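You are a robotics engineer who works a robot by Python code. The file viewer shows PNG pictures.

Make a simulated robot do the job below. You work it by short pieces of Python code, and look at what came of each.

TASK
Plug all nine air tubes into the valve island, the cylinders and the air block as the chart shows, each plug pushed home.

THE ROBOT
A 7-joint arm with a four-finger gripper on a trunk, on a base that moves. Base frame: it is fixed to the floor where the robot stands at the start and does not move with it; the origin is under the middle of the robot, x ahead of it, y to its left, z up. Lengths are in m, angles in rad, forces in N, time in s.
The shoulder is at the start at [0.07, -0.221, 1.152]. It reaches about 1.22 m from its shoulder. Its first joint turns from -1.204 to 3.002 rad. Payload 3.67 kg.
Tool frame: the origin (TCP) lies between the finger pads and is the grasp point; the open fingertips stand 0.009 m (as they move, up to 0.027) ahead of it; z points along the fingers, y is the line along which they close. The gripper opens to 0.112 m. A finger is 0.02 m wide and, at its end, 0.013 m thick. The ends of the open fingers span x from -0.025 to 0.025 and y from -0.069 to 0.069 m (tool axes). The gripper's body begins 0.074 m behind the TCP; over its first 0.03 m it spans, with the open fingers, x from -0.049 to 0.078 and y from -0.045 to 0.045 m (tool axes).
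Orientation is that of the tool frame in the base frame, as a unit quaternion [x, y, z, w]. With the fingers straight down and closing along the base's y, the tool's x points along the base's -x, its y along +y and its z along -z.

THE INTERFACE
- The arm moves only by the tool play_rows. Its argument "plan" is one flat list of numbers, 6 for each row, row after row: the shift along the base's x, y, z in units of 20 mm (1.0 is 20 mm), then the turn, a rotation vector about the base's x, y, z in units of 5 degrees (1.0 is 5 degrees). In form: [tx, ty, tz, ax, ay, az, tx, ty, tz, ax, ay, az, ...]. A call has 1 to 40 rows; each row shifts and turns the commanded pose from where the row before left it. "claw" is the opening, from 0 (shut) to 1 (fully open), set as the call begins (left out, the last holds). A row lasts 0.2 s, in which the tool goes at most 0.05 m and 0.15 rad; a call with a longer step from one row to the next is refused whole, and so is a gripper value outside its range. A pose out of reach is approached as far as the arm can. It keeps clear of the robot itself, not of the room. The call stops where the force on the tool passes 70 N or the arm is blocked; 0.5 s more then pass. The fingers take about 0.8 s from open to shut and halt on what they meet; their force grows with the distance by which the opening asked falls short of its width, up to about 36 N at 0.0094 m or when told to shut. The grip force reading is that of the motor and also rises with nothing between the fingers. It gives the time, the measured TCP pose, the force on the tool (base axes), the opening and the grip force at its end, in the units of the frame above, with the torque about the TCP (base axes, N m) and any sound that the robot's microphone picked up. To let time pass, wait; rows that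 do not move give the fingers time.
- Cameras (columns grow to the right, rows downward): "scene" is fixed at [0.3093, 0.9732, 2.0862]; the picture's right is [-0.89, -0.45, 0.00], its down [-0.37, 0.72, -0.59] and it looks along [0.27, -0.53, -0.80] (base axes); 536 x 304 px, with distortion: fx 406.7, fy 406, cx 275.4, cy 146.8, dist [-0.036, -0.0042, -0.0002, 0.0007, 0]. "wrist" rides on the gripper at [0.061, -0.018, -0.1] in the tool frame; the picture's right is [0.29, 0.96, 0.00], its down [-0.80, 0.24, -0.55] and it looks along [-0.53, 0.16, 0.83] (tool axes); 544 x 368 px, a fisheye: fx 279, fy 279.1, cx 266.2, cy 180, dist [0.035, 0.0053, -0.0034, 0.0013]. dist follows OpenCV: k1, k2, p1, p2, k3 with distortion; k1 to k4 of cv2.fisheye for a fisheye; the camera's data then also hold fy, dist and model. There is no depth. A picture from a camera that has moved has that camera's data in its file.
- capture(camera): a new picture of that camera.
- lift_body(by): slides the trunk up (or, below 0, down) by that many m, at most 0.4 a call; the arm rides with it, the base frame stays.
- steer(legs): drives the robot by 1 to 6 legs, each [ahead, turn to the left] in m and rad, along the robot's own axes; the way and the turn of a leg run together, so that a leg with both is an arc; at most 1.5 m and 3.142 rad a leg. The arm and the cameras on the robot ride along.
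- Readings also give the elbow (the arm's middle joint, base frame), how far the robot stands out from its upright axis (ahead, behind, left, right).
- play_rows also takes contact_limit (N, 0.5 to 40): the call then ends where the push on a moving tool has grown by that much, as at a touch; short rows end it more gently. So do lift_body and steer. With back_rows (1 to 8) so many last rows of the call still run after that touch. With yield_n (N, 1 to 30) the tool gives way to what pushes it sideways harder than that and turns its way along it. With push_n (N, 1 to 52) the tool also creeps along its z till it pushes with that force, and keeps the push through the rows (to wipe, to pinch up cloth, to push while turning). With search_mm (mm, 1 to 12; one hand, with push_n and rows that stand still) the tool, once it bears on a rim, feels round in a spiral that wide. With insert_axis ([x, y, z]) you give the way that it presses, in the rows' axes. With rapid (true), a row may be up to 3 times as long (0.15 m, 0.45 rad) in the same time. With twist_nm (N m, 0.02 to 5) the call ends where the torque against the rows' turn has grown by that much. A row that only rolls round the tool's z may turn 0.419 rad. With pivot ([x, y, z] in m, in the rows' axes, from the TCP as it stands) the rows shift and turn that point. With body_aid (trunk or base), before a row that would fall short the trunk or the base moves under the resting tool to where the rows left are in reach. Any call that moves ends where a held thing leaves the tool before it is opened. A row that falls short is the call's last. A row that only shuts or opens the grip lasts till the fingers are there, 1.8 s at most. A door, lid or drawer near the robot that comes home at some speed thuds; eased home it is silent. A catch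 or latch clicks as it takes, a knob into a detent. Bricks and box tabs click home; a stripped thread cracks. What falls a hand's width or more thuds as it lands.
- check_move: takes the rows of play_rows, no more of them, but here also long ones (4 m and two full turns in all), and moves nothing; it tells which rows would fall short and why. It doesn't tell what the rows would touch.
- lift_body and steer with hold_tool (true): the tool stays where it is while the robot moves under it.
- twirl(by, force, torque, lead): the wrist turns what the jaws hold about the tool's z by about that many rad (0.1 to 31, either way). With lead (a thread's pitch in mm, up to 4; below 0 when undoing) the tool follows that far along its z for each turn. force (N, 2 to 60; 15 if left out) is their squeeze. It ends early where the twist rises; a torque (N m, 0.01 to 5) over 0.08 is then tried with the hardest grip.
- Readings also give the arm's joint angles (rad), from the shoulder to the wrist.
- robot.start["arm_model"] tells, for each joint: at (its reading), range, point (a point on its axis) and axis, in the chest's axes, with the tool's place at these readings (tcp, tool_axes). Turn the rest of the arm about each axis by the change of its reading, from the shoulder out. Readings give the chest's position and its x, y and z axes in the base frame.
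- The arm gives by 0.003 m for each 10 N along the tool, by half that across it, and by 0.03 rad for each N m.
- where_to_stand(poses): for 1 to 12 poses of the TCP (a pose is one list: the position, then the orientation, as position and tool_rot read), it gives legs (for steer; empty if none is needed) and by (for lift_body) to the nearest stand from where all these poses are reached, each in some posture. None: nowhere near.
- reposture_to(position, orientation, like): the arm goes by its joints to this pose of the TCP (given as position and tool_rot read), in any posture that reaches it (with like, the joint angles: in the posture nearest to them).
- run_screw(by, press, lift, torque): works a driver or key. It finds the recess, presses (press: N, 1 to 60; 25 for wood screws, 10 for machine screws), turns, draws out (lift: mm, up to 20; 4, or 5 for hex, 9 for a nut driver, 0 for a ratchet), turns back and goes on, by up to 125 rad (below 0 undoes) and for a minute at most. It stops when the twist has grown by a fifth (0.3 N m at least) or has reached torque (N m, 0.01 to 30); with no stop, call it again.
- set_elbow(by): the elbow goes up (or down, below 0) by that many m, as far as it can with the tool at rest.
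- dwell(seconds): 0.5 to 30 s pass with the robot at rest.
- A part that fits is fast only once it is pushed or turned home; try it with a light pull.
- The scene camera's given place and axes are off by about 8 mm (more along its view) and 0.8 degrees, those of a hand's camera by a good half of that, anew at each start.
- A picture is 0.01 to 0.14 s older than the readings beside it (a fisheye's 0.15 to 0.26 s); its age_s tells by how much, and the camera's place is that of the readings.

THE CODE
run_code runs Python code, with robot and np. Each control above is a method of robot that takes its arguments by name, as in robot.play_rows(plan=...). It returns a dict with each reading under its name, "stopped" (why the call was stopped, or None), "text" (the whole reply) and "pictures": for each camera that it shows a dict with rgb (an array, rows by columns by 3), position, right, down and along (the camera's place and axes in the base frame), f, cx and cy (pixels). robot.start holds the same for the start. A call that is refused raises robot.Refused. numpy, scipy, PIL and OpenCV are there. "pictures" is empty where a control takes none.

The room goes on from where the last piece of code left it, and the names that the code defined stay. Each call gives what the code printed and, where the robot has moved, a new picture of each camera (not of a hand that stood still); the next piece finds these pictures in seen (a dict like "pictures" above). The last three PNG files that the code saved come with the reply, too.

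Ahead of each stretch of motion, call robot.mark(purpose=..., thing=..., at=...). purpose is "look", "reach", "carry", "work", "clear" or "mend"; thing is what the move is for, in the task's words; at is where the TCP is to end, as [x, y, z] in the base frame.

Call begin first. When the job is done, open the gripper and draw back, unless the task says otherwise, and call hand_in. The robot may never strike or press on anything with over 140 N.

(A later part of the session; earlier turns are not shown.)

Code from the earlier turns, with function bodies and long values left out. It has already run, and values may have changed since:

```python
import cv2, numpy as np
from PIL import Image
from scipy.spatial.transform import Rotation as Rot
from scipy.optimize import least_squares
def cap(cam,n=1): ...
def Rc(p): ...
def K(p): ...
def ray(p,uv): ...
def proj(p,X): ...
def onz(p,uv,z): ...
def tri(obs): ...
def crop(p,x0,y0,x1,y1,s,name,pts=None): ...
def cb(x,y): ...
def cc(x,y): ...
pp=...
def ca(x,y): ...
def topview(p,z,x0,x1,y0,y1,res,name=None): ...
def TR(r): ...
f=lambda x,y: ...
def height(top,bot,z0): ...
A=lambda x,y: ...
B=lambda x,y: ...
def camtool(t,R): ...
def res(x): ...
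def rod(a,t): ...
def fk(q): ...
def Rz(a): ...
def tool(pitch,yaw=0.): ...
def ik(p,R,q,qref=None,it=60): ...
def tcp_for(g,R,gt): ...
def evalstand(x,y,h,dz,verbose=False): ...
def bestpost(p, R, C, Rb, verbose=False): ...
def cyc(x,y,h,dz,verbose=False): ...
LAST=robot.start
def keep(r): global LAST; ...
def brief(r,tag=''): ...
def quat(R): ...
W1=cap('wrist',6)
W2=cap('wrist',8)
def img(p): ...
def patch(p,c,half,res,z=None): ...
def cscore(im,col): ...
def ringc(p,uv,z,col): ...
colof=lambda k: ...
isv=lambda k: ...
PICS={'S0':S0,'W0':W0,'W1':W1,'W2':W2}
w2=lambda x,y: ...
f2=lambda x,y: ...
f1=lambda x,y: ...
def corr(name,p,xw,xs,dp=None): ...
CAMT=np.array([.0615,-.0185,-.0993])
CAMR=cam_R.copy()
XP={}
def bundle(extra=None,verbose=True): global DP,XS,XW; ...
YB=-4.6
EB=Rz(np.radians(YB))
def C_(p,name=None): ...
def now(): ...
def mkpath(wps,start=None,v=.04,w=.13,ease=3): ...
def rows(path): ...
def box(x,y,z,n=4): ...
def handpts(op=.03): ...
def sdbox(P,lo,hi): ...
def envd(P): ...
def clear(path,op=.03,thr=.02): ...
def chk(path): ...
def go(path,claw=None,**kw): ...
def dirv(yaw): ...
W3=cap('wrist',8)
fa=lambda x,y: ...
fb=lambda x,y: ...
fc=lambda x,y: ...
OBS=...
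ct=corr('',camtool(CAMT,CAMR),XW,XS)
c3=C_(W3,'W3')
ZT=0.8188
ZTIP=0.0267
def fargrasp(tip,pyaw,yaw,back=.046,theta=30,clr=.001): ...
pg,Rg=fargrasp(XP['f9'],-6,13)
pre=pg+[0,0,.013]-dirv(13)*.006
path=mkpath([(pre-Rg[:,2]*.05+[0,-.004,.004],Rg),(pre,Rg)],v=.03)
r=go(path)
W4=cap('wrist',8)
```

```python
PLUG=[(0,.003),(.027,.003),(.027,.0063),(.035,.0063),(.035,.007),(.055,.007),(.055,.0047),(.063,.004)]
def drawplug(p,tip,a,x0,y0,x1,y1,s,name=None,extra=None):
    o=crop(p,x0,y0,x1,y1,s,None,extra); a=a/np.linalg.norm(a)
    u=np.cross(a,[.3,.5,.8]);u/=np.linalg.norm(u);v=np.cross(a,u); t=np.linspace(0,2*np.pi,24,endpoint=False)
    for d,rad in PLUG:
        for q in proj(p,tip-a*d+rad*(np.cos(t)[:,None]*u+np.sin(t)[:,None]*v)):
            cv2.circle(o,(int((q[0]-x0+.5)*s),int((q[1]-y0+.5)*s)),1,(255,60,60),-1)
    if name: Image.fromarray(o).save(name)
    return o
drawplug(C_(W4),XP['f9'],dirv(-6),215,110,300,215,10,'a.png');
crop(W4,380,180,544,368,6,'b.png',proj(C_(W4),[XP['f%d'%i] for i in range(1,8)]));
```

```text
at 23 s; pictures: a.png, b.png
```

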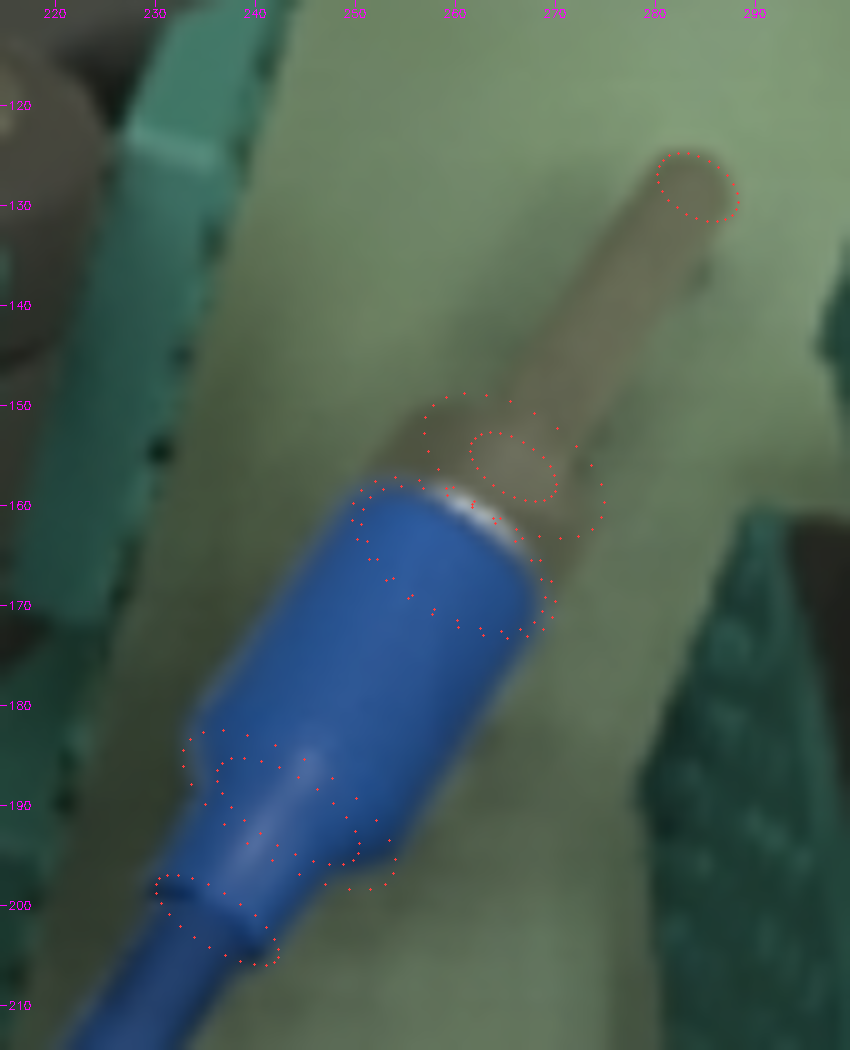

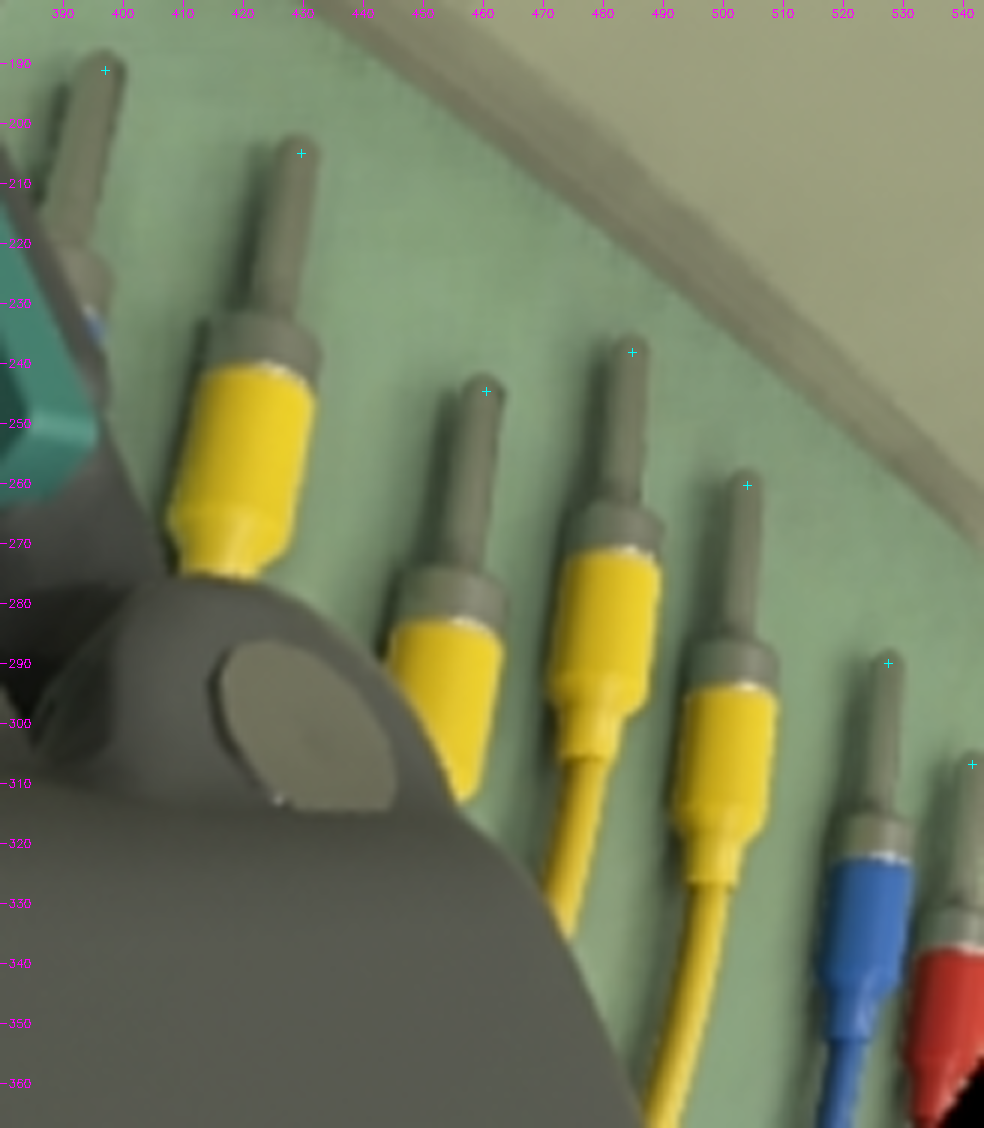

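```python
PLUG=[(0,.003),(.028,.003),(.028,.0065),(.035,.0065),(.035,.0068),(.054,.0068),(.055,.0045),(.062,.004)]
pg,Rg=fargrasp(XP['f9']+[0,.0003,0],-6,13,back=.0455,clr=.0005)
path=mkpath([(pg,Rg)],v=.005,ease=1)
r=go(path,contact_limit=3)
p,R=now(); print('corner',p+R@[-.025,0,ZTIP])
```

```text
t 24.6 p [0.989, 0.2208, 0.8555] F [-0.3, 0.2, 1.8] T [0.01, 0.0, 0.02] op 0.0303 gf 0.1 q [ 1.44  0.55  0.97  1.4  -0.2   0.46  2.06] stop stopped in row 3: the force on the tool changed by as much as was asked; the commanded pose now lies on the row's line, as far along as the tool got
    ["joints allow a turn about the tool's z of: [2.793, -6.283]", "stopped in row 3: the force on the tool changed by as much as was asked; the commanded pose now lies on the row's line, as far along as the tool got"]
    err mm [-0.6  1.9  1.2] mrad [ 2. -1.  3.]
corner [0.9994 0.2233 0.8205]
at 25 s; pictures: scene, wrist
```

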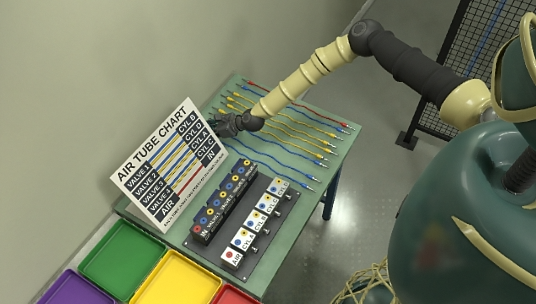

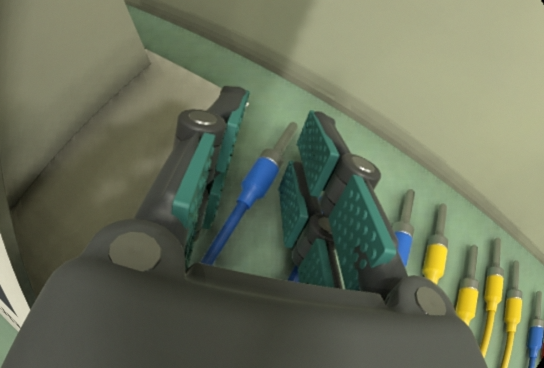

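```python
def campose(W):
    R=Rc(W)@CAMR.T; return W['position']-R@CAMT,R
def fkpose(r):
    t,R,_,_=fk(np.array(r['joint angles'])); A=np.array(r['chest axes']).T
    return np.array(r['chest position'])+A@t,A@R
for W in (W1,W2,W3,W4): print(campose(W)[0]-TR(W['r'])[0],fkpose(W['r'])[0]-TR(W['r'])[0])
print(campose(seen['wrist'])[0]-now()[0],fkpose(LAST)[0]-now()[0])
def hold(n,claw=None,**kw):
    r=keep(robot.play_rows(plan=[0.]*6*n,**({'claw':claw} if claw is not None else {}),**kw)); brief(r); return r
r=hold(1,0.0)
W5=cap('wrist',8); W5['r']=r
print(campose(W5)[0]-now()[0],fkpose(LAST)[0]-now()[0])
p,R=now()
tipg=p+R@[-.025,0,ZTIP]+dirv(13)*.0455; tipg[2]=.8262
drawplug(C_(W5),tipg,dirv(13),200,70,340,260,6,'a.png');
```

```text
[ 0.0002  0.0002 -0.0001] [ 0.0001 -0.002   0.0006]
[ 0.0008 -0.0002 -0.0006] [ 0.001  -0.0001 -0.0003]
[0.0007 0.0007 0.0003] [ 0.0004 -0.0001 -0.0006]
[ 0.0002  0.0008 -0.0012] [-0.0001  0.0019 -0.0013]
[-0.0005 -0.0013 -0.0006] [-0.0012 -0.0009 -0.0006]
 t 25.3 p [0.9871, 0.2185, 0.8547] F [0.1, 0.4, 1.1] T [-0.01, 0.01, 0.0] op 0.0135 gf 35.5 q [ 1.44  0.55  0.97  1.4  -0.2   0.46  2.06] stop None
    ['mean force: [0.18, -0.32, 1.09]', "joints allow a turn about the tool's z of: [2.793, -6.283]"]
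[-0.0003  0.001  -0.0002] [0.0008 0.0014 0.0001]
at 25 s; pictures: scene, wrist, a.png
```

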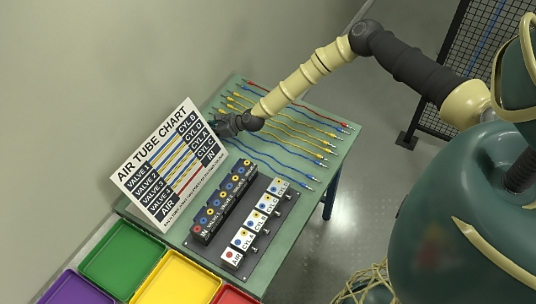

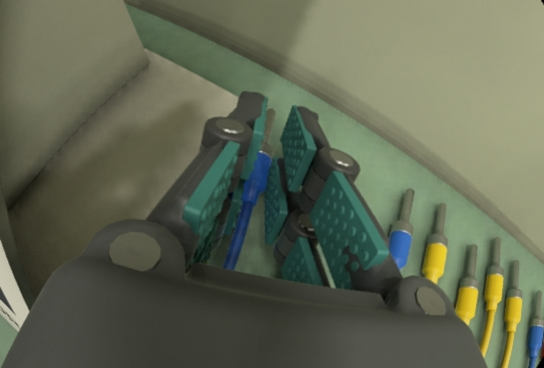

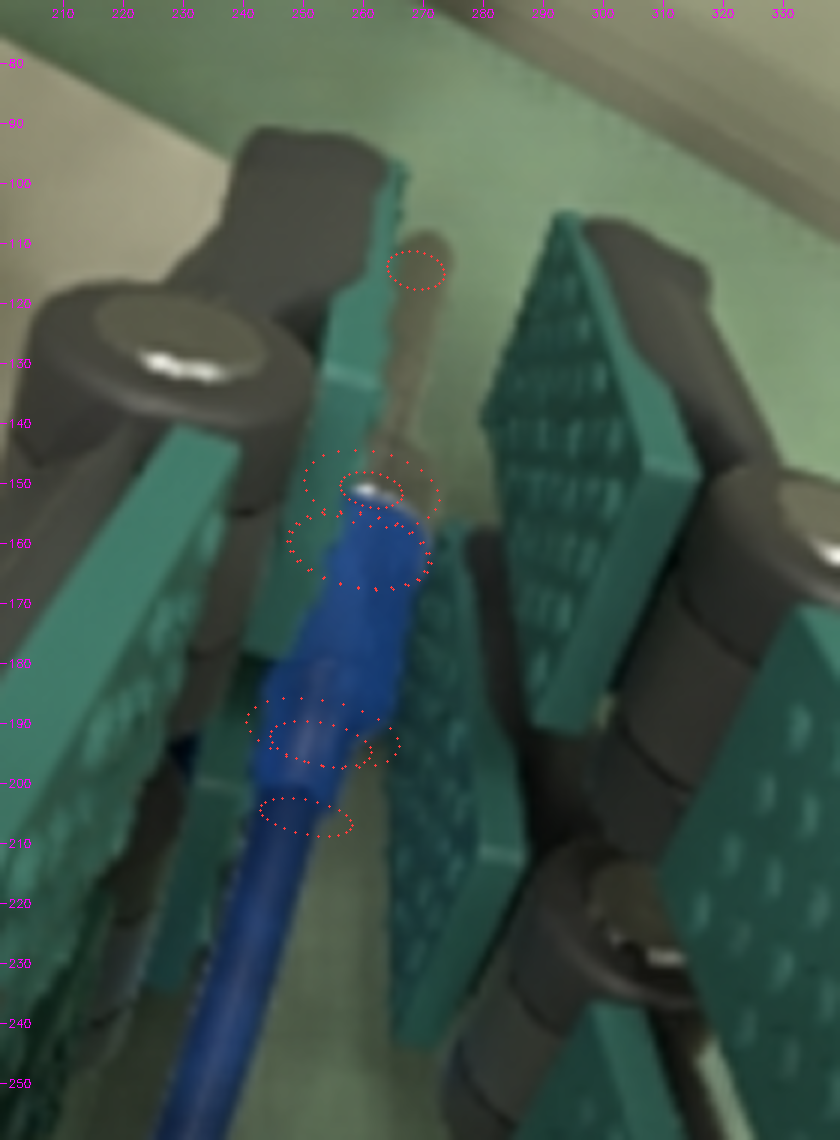

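```python
def est(r=None,W=None):
    r=r or LAST
    ps=[TR(r),fkpose(r)]; w=[.3,.3]
    if W is not None: ps.append(campose(W)); w.append(.5)
    w=np.array(w)/sum(w)
    return sum(x[0]*k for x,k in zip(ps,w)),Rot.from_matrix([x[1] for x in ps]).mean(w).as_matrix()
def wcam(n=6):
    W=cap('wrist',n); W['r']=LAST; return W
def CW(W):
    "wrist camera placed at the best pose estimate, with mount correction"
    p,R=est(W['r'],W); d=dict(W); d['position']=p+R@CAMT; d['right'],d['down'],d['along']=(R@CAMR).T
    return corr('',d,XW,XS)
def CT(W):
    d=corr('',camtool(CAMT,CAMR),XW,XS); d['rgb']=W['rgb']; d['f32']=W['f32']; return d
th=np.radians(30); A30=np.array([np.sin(th),0,np.cos(th)]); U30=np.array([np.cos(th),0,-np.sin(th)]); CC=np.array([-.025,0,ZTIP])
GT=CC+A30*.0472+U30*.0062; print(GT, proj(CT(W5),GT))
def at(tip,R): return (tcp_for(tip,R,GT),R)
p,R=est(W=W5); tip0=p+R@GT; print(tip0)
hov=XP['1b']+[0,0,.02]
full=[at(tip0+[-.025,-.014,.04],tool(33,13)),at((.955,.19,.945),tool(55,10)),at((.85,.24,1.02),tool(90,5)),at((.79,.40,1.02),tool(112,0)),at(XP['1b']+[0,-.015,.06],tool(120,YB)),at(hov,tool(120,YB))]
path=mkpath(full,start=(p,R),v=.03); clear(path,op=.014); chk(path)
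robot.mark(purpose='carry',thing='first blue air tube to the blue port of valve 1',at=[float(v) for v in full[-1][0]])
path=mkpath(full[:3],start=(p,R),v=.03)
r=go(path)
S=cap('scene',4); crop(S,150,40,400,290,4,'a.png')
W6=wcam(); drawplug(CT(W6),GT,A30,200,70,340,260,5,'b.png');
```

```text
[0.004  0.     0.0645] [[267.1582 112.9228]]
[1.0434 0.2326 0.8258]
rows 25 {('tips', 'table'): (0.0008, 0), ('links', 'table'): (0.019, 0), ('links', 'chart'): (0.0196, 0), ('body', 'chart'): (0.0052, 0), ('cam', 'chart'): (0.0102, 0)}
every row is in reach
 t 28.5 p [0.8466, 0.2397, 1.0844] F [0.6, -0.4, -0.4] T [0.03, -0.01, -0.03] op 0.0135 gf 36.1 q [ 2.25 -0.33 -0.18  1.57  0.52 -0.76  2.68] stop None
    ["joints allow a turn about the tool's z of: [0.0, -6.283]"]
    err mm [ 0.6  0.  -0.1] mrad [-6. -0.  1.]
at 29 s; pictures: scene, wrist, a.png, b.png
```

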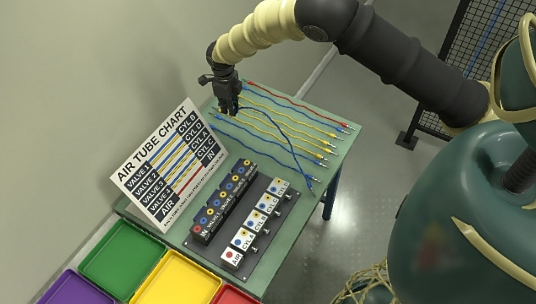

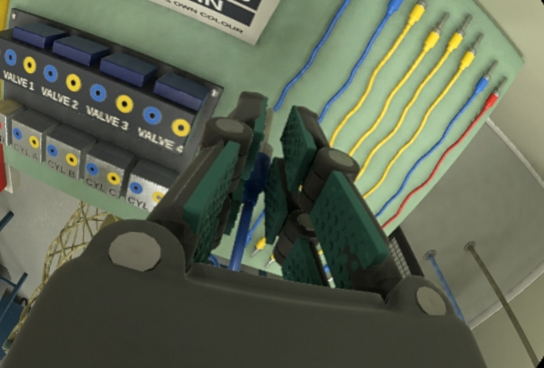

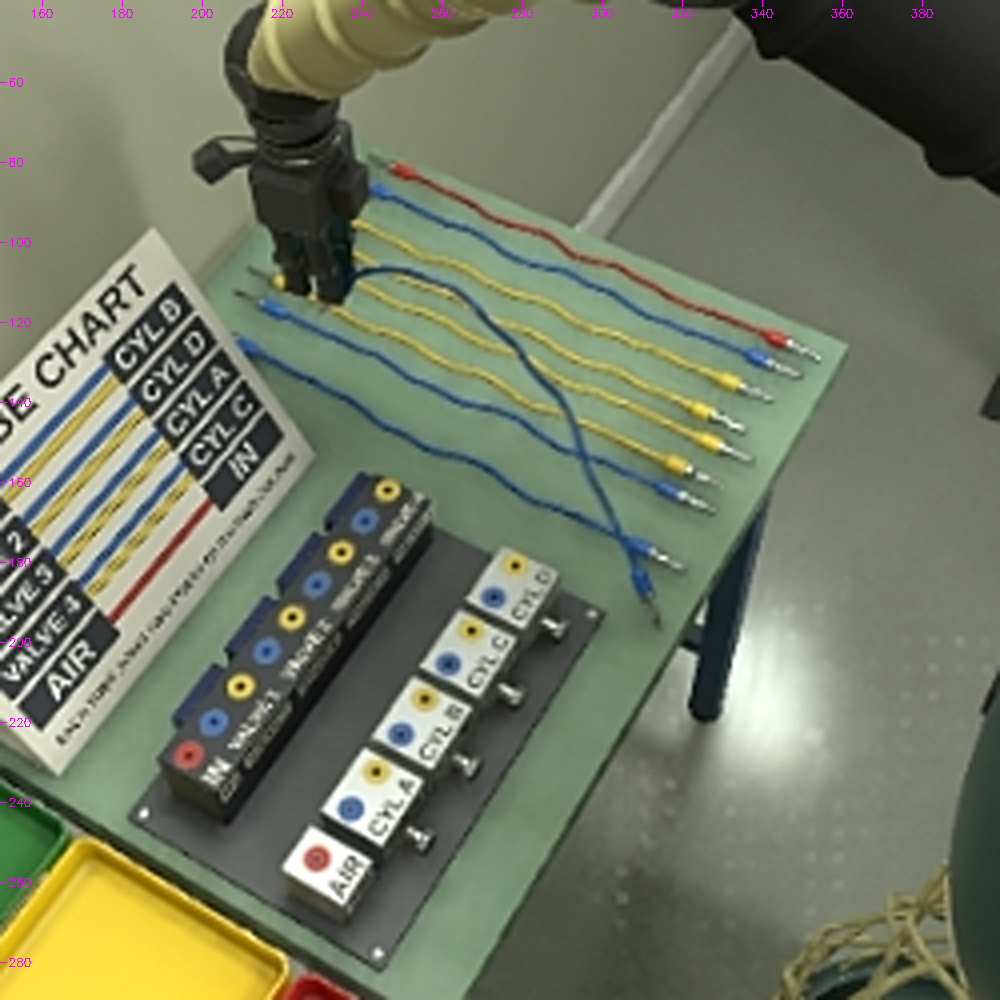

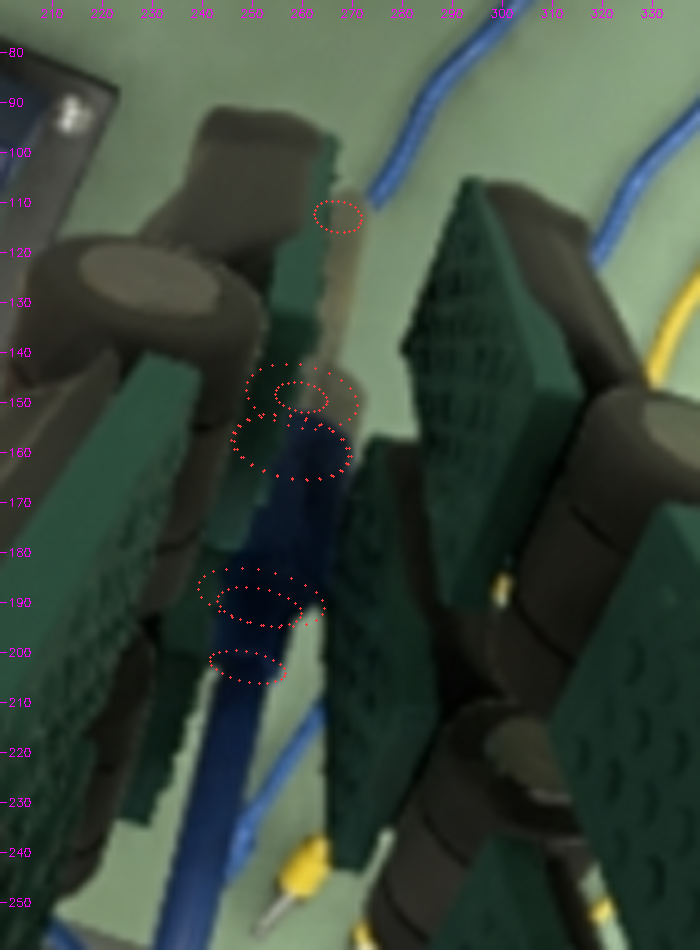

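```python
def addports(name,W,keys,sg=.35):
    p,R=est(W['r'],W); d=dict(W); d['position']=p+R@CAMT; d['right'],d['down'],d['along']=(R@CAMR).T
    PICS[name]=d; c=CW(W)
    for k in keys:
        u0=proj(c,XP[k])[0]; uv,rad=ringc(c,u0,XP[k][2],colof(k)); print(k,(onz(c,uv,XP[k][2])[0]-XP[k])[:2]*1000,round(rad*1000,1),end='; ')
        OBS.append((name,k,uv,sg))
    print()
addports('W6',W6,['1b','1y','2b','2y','3b','3y','4b','4y','Ay','Bb','By','Cb','Cy','Db'])
f=lambda x,y:np.array([380+x/6-.5,180+y/6-.5])
for i,v in zip(range(7,1,-1),[(104,68),(299,152),(485,392),(632,352),(746,486),(889,665)]): OBS.append(('W4','f%d'%i,f(*v),.8))
OBS.append(('W4','f9',np.array([215+69.1-.5,110+18.6-.5]),.7))
bundle(verbose=False)
for k in pp: print(k,XP[k])
crop(W6,0,20,240,260,5,'a.png',proj(CW(W6),[XP[k] for k in pp]))
p,R=est(W=W6)
path=mkpath(full[3:],start=(p,R),v=.03); clear(path,op=.014); chk(path); print(LAST['elbow'],LAST['chest position'])
```

```text
1b [-1.4969  0.8174] 10.7; 1y [-1.5645  0.7854] 10.9; 2b [-1.651   0.7645] 10.6; 2y [-1.7257  0.5964] 10.8; 3b [-1.8669  0.5867] 10.4; 3y [-1.9027  0.3966] 10.7; 4b [-2.0378  0.4624] 10.4; 4y [-2.1135  0.2738] 10.7; Ay [-2.2667  1.7504] 10.7; Bb [-2.4139  1.6823] 10.6; By [-2.4157  1.7138] 10.7; Cb [-2.5896  1.6286] 10.7; Cy [-2.7617  1.7488] 10.7; Db [-2.7472  1.7383] 10.6; 
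cost 34.787109491402745 330 XW [ 0.0009  0.0031 -0.0031  0.0048  0.001  -0.0113] [0.0004 0.0004 0.0006 0.002  0.0016 0.0019] XS [-0.0004  0.0008 -0.0006 -0.0081  0.0026  0.0225]
IN [0.7824 0.5997 0.8984]
1b [0.7798 0.5663 0.8984]
1y [0.7768 0.5296 0.8984]
2b [0.7739 0.4928 0.8984]
2y [0.771  0.4561 0.8984]
3b [0.7681 0.4194 0.8984]
3y [0.7652 0.3827 0.8984]
4b [0.7623 0.346  0.8984]
4y [0.7594 0.3093 0.8984]
AIR [0.6544 0.6237 0.8784]
Ab [0.6507 0.5768 0.8784]
Ay [0.6477 0.5399 0.8784]
Bb [0.6448 0.5033 0.8784]
By [0.6419 0.4665 0.8784]
Cb [0.639  0.4298 0.8784]
Cy [0.6361 0.393  0.8784]
Db [0.6332 0.3563 0.8784]
Dy [0.6303 0.3194 0.8784]
rows 15 {}
would fall short: row 5, 6, 7, 8, 9, 10, 11, 12, 13, 14 (row 5: the arm would meet the robot's body; short by 0.018 m and 0.035 rad; another posture of the arm reaches the last pose; with body_aid the robot looks for a place from which the rows are in reach)
[0.5132, 0.3562, 1.6327] [0.0462, 0.478, 1.3519]
at 29 s; pictures: scene, wrist, a.png
```

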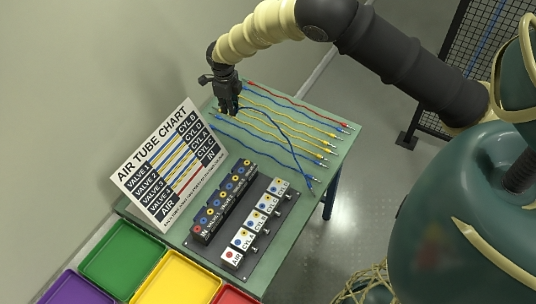

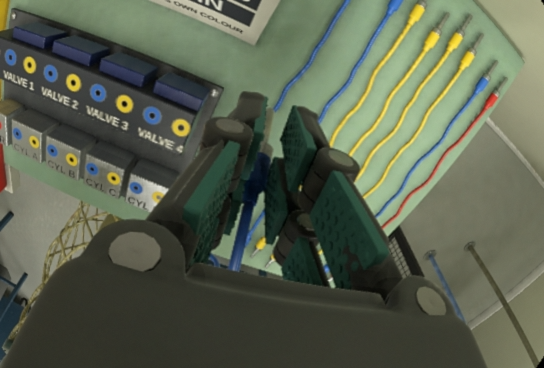

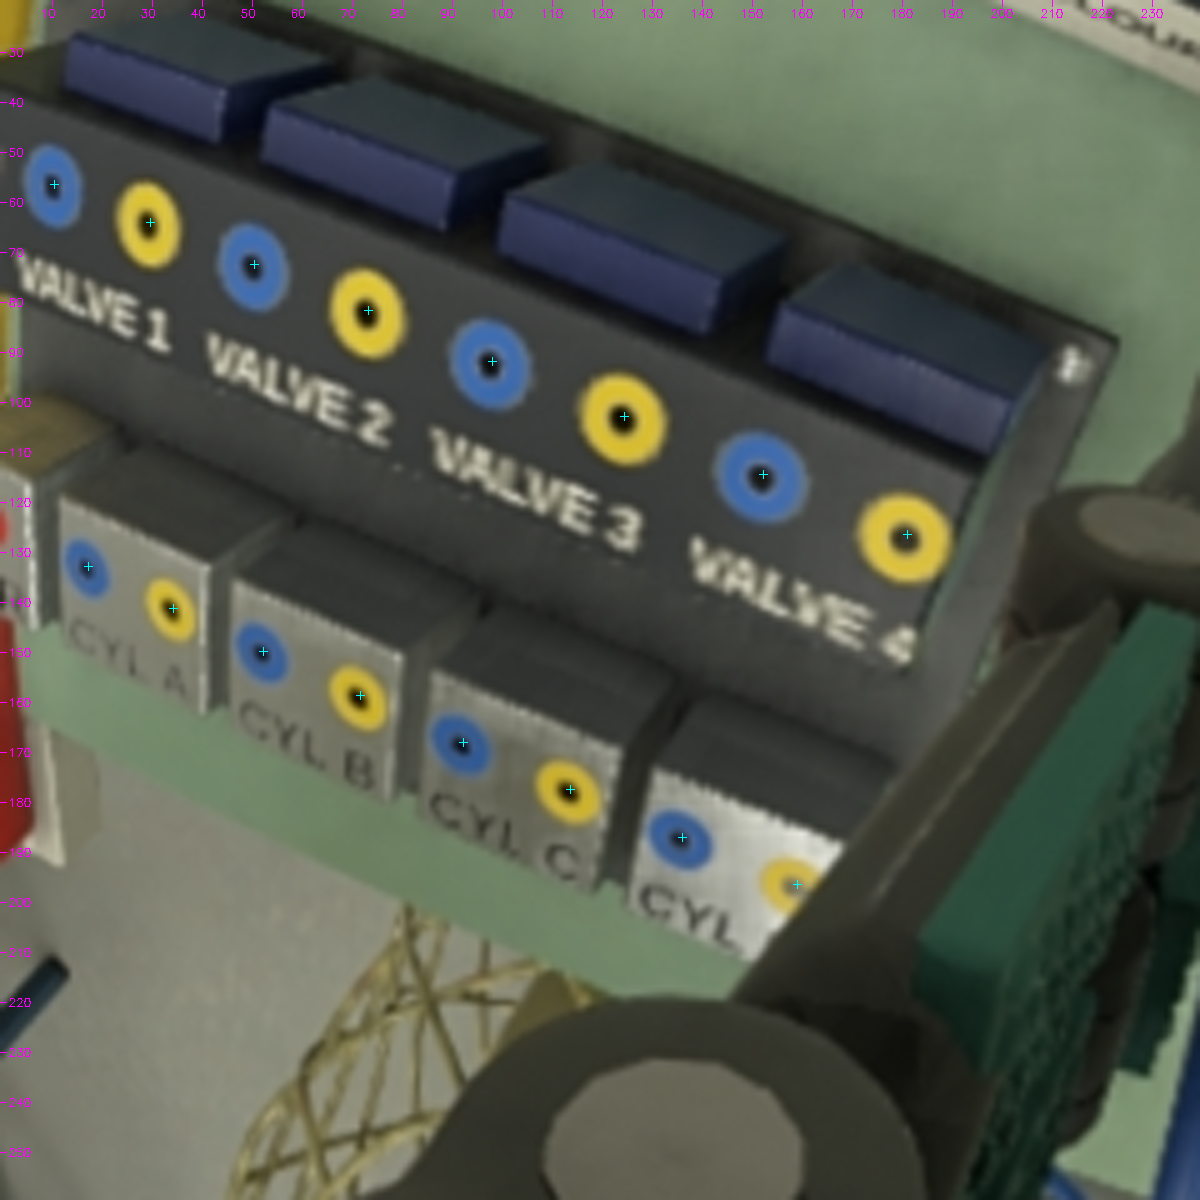

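```python
def chest(): return np.array(LAST['chest position']),np.array(LAST['chest axes']).T
def ikfix(p,R,q,j,val,it=40):
    Cc,A=chest(); p=A.T@(p-Cc); R=A.T@R; q=np.array(q,float); q[j]=val; fr=[i for i in range(7) if i!=j]
    for k in range(it):
        t,Rt,P,Ax=fk(q); e=np.r_[p-t,Rot.from_matrix(R@Rt.T).as_rotvec()]
        if np.abs(e).max()<1e-5: break
        J=np.r_[np.cross(Ax,t-P).T,Ax.T][:,fr]; dq=J.T@np.linalg.solve(J@J.T+1e-5*np.eye(6),e); q[fr]+=dq*min(1,.3/abs(dq).max())
    return q,np.abs(e).max(),A@P[3]+Cc
q=np.array(LAST['joint angles'])
for yaw in (YB,20,-25):
  pv,Rv=at(hov,tool(120,yaw)); qq=q.copy()
  for q3 in (0,.3,.6,.9,1.2):
    qq,e,el=ikfix(pv,Rv,qq,2,q3); print(yaw,qq.round(2),round(e,4),el.round(2))
for yaw in (YB,10,20,30,-25):
    path=mkpath([at((.80,.40,1.0),tool(112,yaw)),at(XP['1b']+[0,-.015,.06],tool(120,yaw)),at(hov,tool(120,yaw))],start=(p,R),v=.03); print(yaw,end=' '); chk(path)
```

```text
-4.6 [ 1.9  -0.54  0.    1.03  0.39 -1.34  3.38] 0.0 [0.55 0.46 1.46]
-4.6 [ 1.87 -0.38  0.3   1.03  0.04 -1.3   3.56] 0.0 [0.58 0.39 1.46]
-4.6 [ 1.79 -0.22  0.6   1.03 -0.33 -1.33  3.75] 0.0 [0.6  0.32 1.43]
-4.6 [ 1.68 -0.1   0.9   1.03 -0.67 -1.42  3.92] 0.0 [0.61 0.26 1.38]
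-4.6 [ 1.53 -0.01  1.2   1.03 -0.98 -1.55  4.04] 0.0 [0.61 0.22 1.32]
20 [ 1.88 -0.61  0.    0.96  0.2  -1.4   3.11] 0.0 [0.54 0.49 1.45]
20 [ 1.85 -0.45  0.3   0.96 -0.13 -1.39  3.28] 0.0 [0.57 0.43 1.45]
20 [ 1.78 -0.31  0.6   0.96 -0.48 -1.45  3.45] 0.0 [0.59 0.36 1.42]
20 [ 1.66 -0.19  0.9   0.96 -0.81 -1.55  3.59] 0.0 [0.6  0.31 1.38]
20 [ 1.52 -0.11  1.2   0.96 -1.12 -1.69  3.68] 0.0 [0.61 0.27 1.31]
-25 [ 1.95 -0.5   0.    1.15  0.56 -1.23  3.57] 0.0 [0.55 0.44 1.49]
-25 [ 1.92 -0.32  0.3   1.15  0.18 -1.16  3.77] 0.0 [0.58 0.36 1.49]
-25 [ 1.83 -0.14  0.6   1.15 -0.22 -1.16  4.  ] 0.0 [0.6  0.28 1.45]
-25 [ 1.7  -0.    0.9   1.15 -0.59 -1.24  4.2 ] 0.0 [0.6  0.21 1.4 ]
-25 [ 1.55  0.09  1.2   1.15 -0.91 -1.38  4.35] 0.0 [0.6  0.17 1.33]
-4.6 would fall short: row 5, 6, 7, 8, 9, 10, 11, 12, 13, 14 (row 5: the arm would meet the robot's body; short by 0.022 m and 0.052 rad; another posture of the arm reaches the last pose; with body_aid the robot looks for a place from which the rows are in reach)
10 would fall short: row 6, 7, 8, 9, 10, 11, 12, 13, 14 (row 6: the arm would meet the robot's body; short by 0.007 m and 0.017 rad; another posture of the arm reaches the last pose; with body_aid the robot looks for a place from which the rows are in reach)
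20 would fall short: row 8, 9, 10, 11, 12, 13, 14 (row 8: the arm would meet the robot's body; short by 0.009 m and 0.0 rad; another posture of the arm reaches the last pose; with body_aid the robot looks for a place from which the rows are in reach)
30 would fall short: row 10, 11, 12, 13, 15 (row 10: the arm would meet the robot's body; short by 0.017 m and 0.017 rad; another posture of the arm reaches the last pose; with body_aid the robot looks for a place from which the rows are in reach)
-25 would fall short: row 4, 5, 6, 7, 8, 9, 10, 11, 12 (row 4: the arm would meet the robot's body; short by 0.027 m and 0.105 rad; another posture of the arm reaches the last pose; with body_aid the robot looks for a place from which the rows are in reach)
at 29 s; pictures: scene, wrist
```

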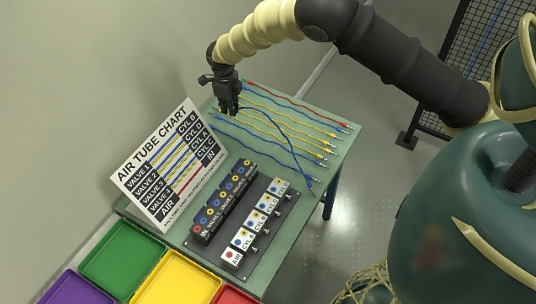

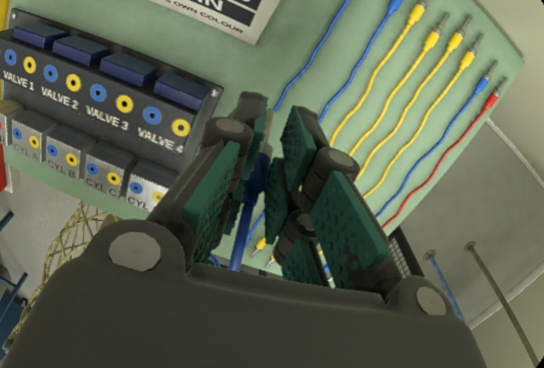

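```python
for pit,y1,y2 in [(55,0,-20),(45,0,-20),(45,-10,-25),(35,0,-20),(35,-10,-25),(45,-20,-20)]:
    wp=[at((.87,.23,1.03),tool(pit,y1)),at((.84,.33,1.04),tool(pit+15,y2)),at((.80,.43,1.02),tool(100,y2+5)),at(XP['1b']+[0,-.015,.06],tool(120,YB)),at(hov,tool(120,YB))]
    path=mkpath(wp,start=(p,R),v=.03); print(pit,y1,y2,end=' '); clear(path,op=.014); chk(path)
```

```text
55 0 -20 rows 22 {}
would fall short: row 9, 10, 11, 12, 13, 14, 15, 16, 17, 18, 19, 20 (row 9: the arm would meet the robot's body; short by 0.021 m and 0.07 rad; another posture of the arm reaches the last pose; with body_aid the robot looks for a place from which the rows are in reach)
45 0 -20 rows 24 {}
every row is in reach
45 -10 -25 rows 24 {}
every row is in reach
35 0 -20 rows 27 {}
every row is in reach
35 -10 -25 rows 27 {}
every row is in reach
45 -20 -20 rows 24 {}
every row is in reach
at 29 s; pictures: scene, wrist
```

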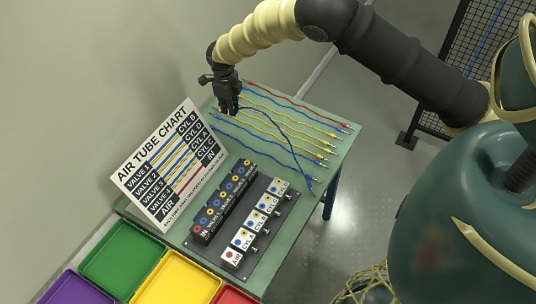

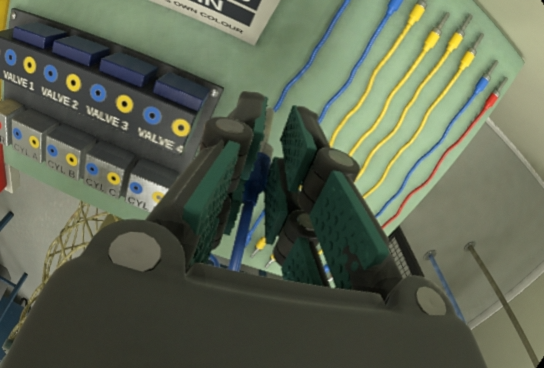

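```python
wp=[at((.945,.22,1.04),tool(42,-5)),at((.88,.32,1.05),tool(60,-22)),at((.81,.43,1.02),tool(100,-16)),at(XP['1b']+[0,-.015,.06],tool(120,YB)),at(hov,tool(120,YB))]
path=mkpath(wp,start=(p,R),v=.03); clear(path,op=.014); chk(path)
path=mkpath(wp[:2],start=(p,R),v=.03); chk(path)
r=go(path); print(r['elbow'])
```

```text
rows 25 {}
would fall short: row 12 (row 12: the arm would meet the robot's body; short by 0.027 m and 0.087 rad; another posture of the arm reaches the last pose; with body_aid the robot looks for a place from which the rows are in reach)
would fall short: row 12 (row 12: the arm would meet the robot's body; short by 0.007 m and 0.017 rad; another posture of the arm reaches the last pose; with body_aid the robot looks for a place from which the rows are in reach)
 t 32.1 p [0.8628, 0.3025, 1.0959] F [0.5, -0.3, -1.7] T [-0.04, -0.07, 0.03] op 0.0135 gf 35.9 q [ 2.37 -0.28  0.12  1.83  1.38  0.15  2.23] stop None
    ["out of reach, approached as far as the arm can: row 12 (row 12: the arm would meet the robot's body; short by 0.007 m and 0.017 rad)", "joints allow a turn about the tool's z of: [1.222, 0.0]"]
    err mm [ 15.9 -30.9  -8. ] mrad [-13. -65.  59.]
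[0.479, 0.3462, 1.6818]
at 32 s; pictures: scene, wrist
```

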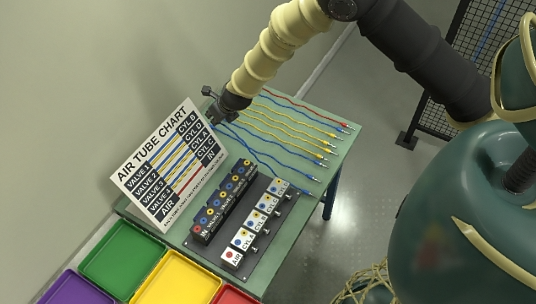

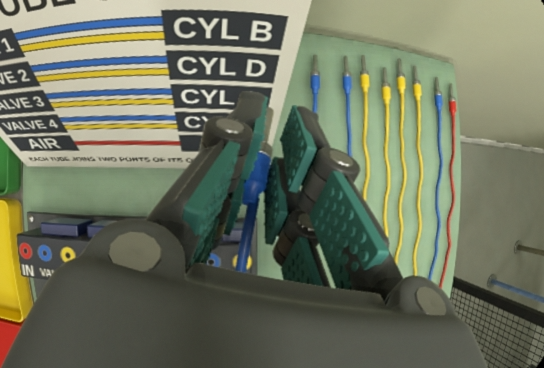

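```python
def ok(path):
    t=robot.check_move(plan=rows(path))['text']; 
    if 'every row is in reach' not in t: print(t); return False
    return True
r=keep(robot.set_elbow(by=-0.25)); brief(r); print(r['elbow'])
p,R=est()
wp=[at((.815,.42,1.02),tool(95,-16)),at(XP['1b']+[0,-.015,.06],tool(120,YB)),at(hov,tool(120,YB))]
path=mkpath(wp,start=(p,R),v=.03); clear(path,op=.014); print(ok(path))
```

```text
t 35.6 p [0.8624, 0.3028, 1.0964] F [0.3, 0.6, 0.6] T [-0.01, -0.03, -0.02] op 0.0135 gf 36.5 q [1.77 0.55 1.17 1.83 1.04 1.21 1.65] stop None
[0.5072, -0.0508, 1.4325]
rows 14 {}
True
at 36 s; pictures: scene, wrist
```

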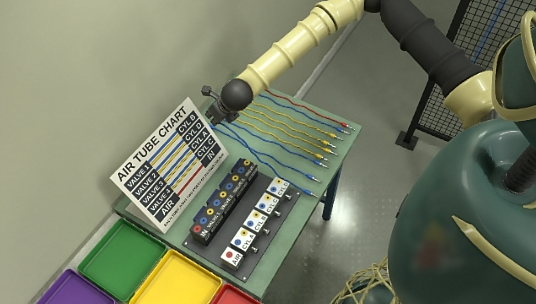

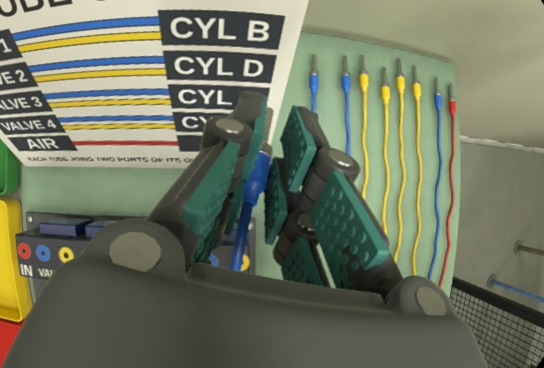

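```python
wp=[at((.815,.42,1.02),tool(95,-16)),at(XP['1b']+[0,-.015,.06],tool(120,YB)),at(XP['1b']+[0,0,.022],tool(120,YB))]
path=mkpath(wp,start=(p,R),v=.03)
if ok(path): r=go(path)
W7=wcam(); p,R=est(W=W7); print('tip',p+R@GT-XP['1b'],R@A30)
drawplug(CT(W7),GT,A30,170,20,400,260,5,'a.png',proj(CW(W7),[XP[k] for k in pp]));
S=cap('scene',4); crop(S,130,100,360,300,5,'b.png');
```

```text
t 38.8 p [0.8082, 0.5634, 0.9794] F [0.3, 0.4, -0.3] T [-0.01, -0.03, 0.01] op 0.0135 gf 35.6 q [1.46 0.01 1.36 1.04 2.01 1.64 0.95] stop None
    ["joints allow a turn about the tool's z of: [2.269, -4.014]"]
    err mm [-0.3 -0.6  1.2] mrad [-3.  3. -2.]
tip [-0.0003 -0.0006  0.024 ] [-0.0027 -0.0045 -1.    ]
at 39 s; pictures: scene, wrist, a.png, b.png
```

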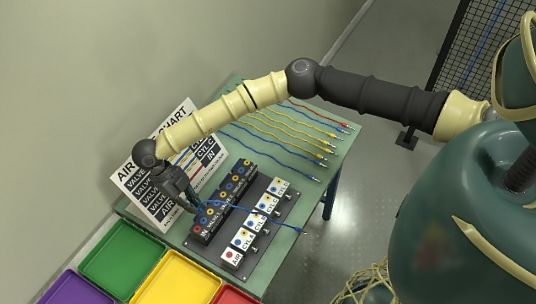

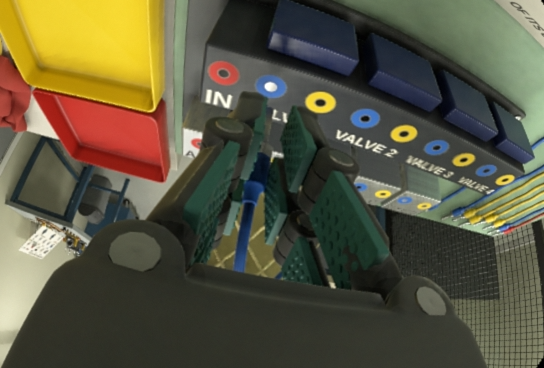

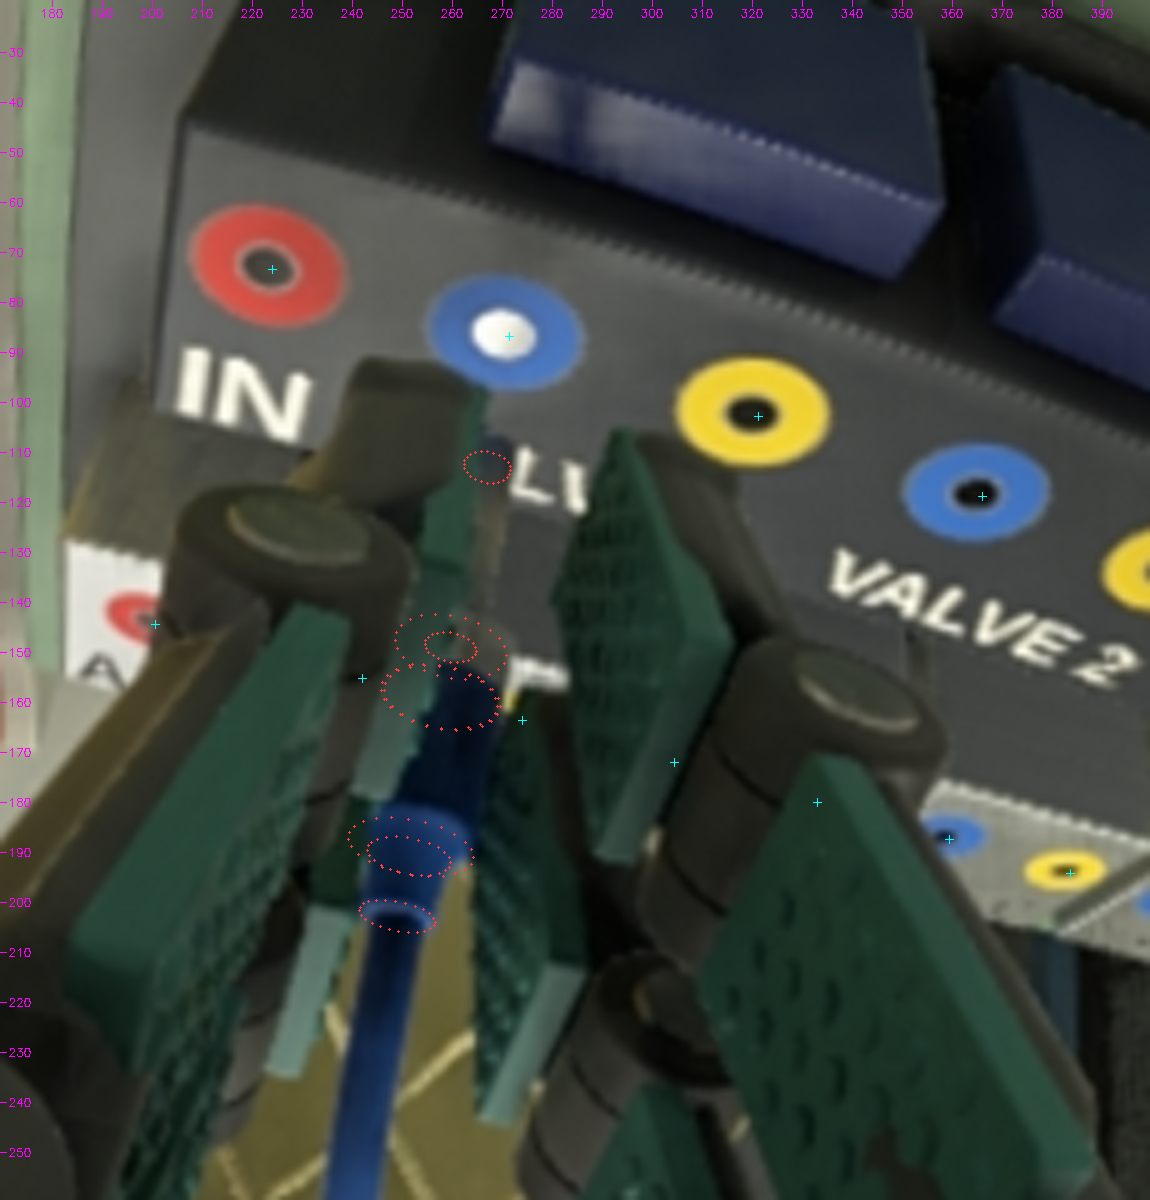

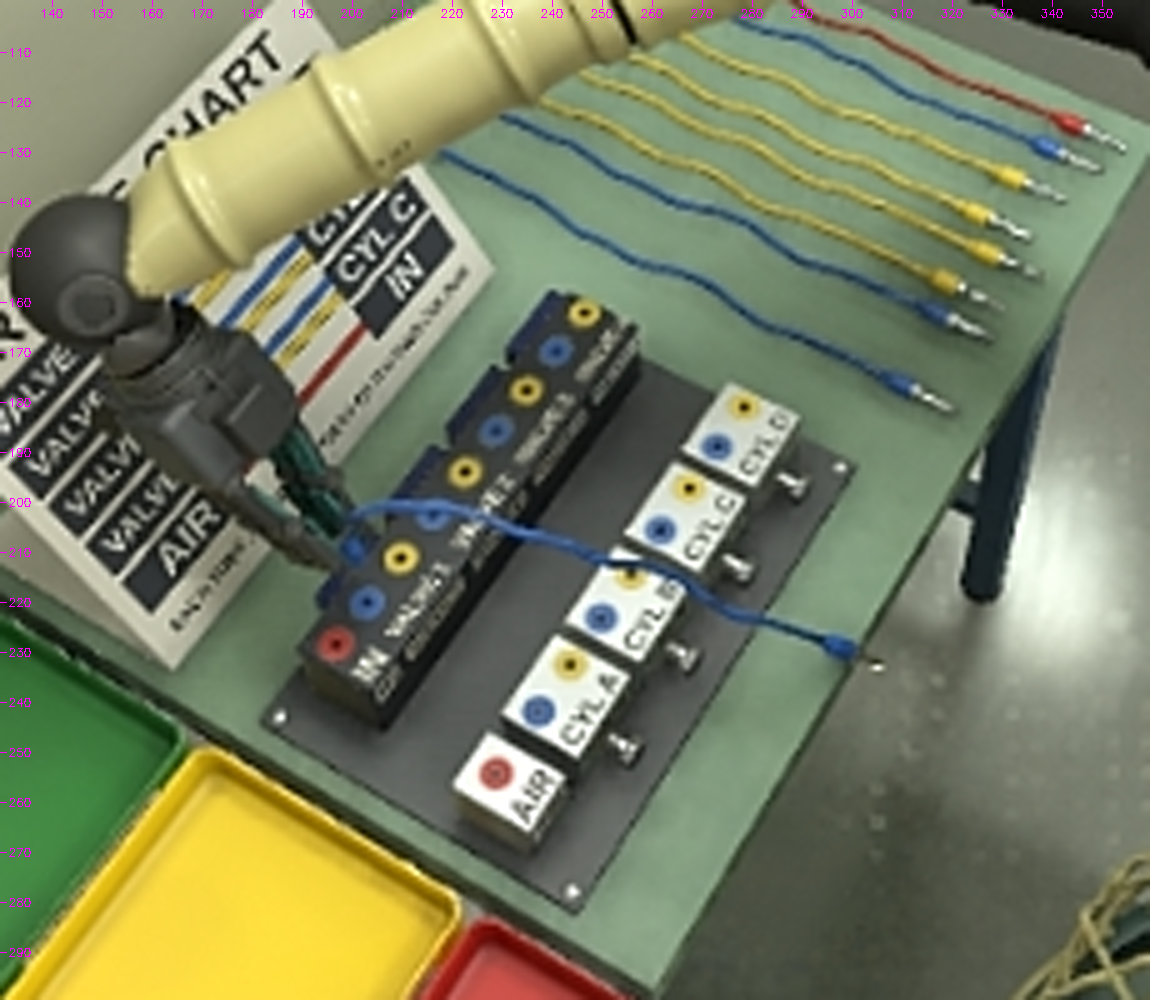

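```python
def camfor(W,p,R):
    d=dict(W); d['position']=p+R@CAMT; d['right'],d['down'],d['along']=(R@CAMR).T; return corr('',d,XW,XS)
def pnp(W,keys,verbose=True):
    p,R=est(W['r'],W); c=camfor(W,p,R); ob=[]
    for k in keys:
        u0=proj(c,XP[k])[0]; uv,rad=ringc(c,u0,XP[k][2],colof(k))
        if abs(rad-.0107)<.0005: ob.append((k,uv))
        elif verbose: print('skip',k,rad)
    if not ob: return p,R
    X=np.array([XP[k] for k,_ in ob]); U=np.array([u for _,u in ob])
    def res(x): return np.r_[((proj(camfor(W,p+x[:3],Rot.from_rotvec(x[3:]).as_matrix()@R),X)-U)/.3).ravel(),x[:3]/.0006,x[3:]/.002]
    o=least_squares(res,np.zeros(6),x_scale=.001,loss='soft_l1')
    if verbose: print('pnp',[k for k,_ in ob],'shift mm',(o.x[:3]*1000).round(2),'mrad',(o.x[3:]*1000).round(1),'rms px',(np.sqrt(np.mean(o.fun[:-6]**2))*.3).round(2))
    return p+o.x[:3],Rot.from_rotvec(o.x[3:]).as_matrix()@R
addports('W7',W7,['IN','1y','2b','2y','3b','3y','4b','4y','Cy'])
bundle(verbose=False)
for k in ('IN','1b','4y','AIR','Bb','Dy'): print(k,XP[k])
p,R=pnp(W7,['IN','1y','2b','2y','3b','3y','4b','4y','Cy']); print('tip',(p+R@GT-XP['1b'])*1000)
a=drawplug(CT(W5),GT,A30,240,95,290,215,9); b=drawplug(CT(W6),GT,A30,240,95,290,215,9); g=CT(W7); g['rgb']=(255*(W7['f32']/255)**.6).astype(np.uint8); c=drawplug(g,GT,A30,240,95,290,215,9)
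Image.fromarray(np.hstack([a,b,c])).save('a.png')
```

```text
IN [0.0312 0.6334] 10.5; 1y [0.1086 0.8697] 10.6; 2b [0.0344 0.9973] 10.5; 2y [0.087  1.1868] 10.6; 3b [0.0843 1.506 ] 10.3; 3y [0.0977 1.4631] 10.7; 4b [0.0791 1.9124] 10.6; 4y [0.2528 2.7968] 10.7; Cy [0.8524 2.1506] 10.8; 
cost 37.27825850246929 354 XW [ 0.0008  0.0031 -0.0034  0.0048  0.0018 -0.0107] [0.0004 0.0004 0.0005 0.0019 0.0013 0.0015] XS [ 0.      0.0014 -0.0015 -0.0078  0.0024  0.0235]
IN [0.7825 0.5999 0.8983]
1b [0.7798 0.5665 0.8983]
4y [0.7593 0.3095 0.8983]
AIR [0.6544 0.6241 0.8781]
Bb [0.6448 0.5036 0.8781]
Dy [0.63   0.3196 0.8781]
pnp ['IN', '1y', '2b', '2y', '3b', '3y', '4b', '4y', 'Cy'] shift mm [ 0.22 -0.33  0.16] mrad [-1.   0.2  0.9] rms px 0.07
tip [-0.1312 -1.2124 24.2344]
at 39 s; pictures: a.png
```

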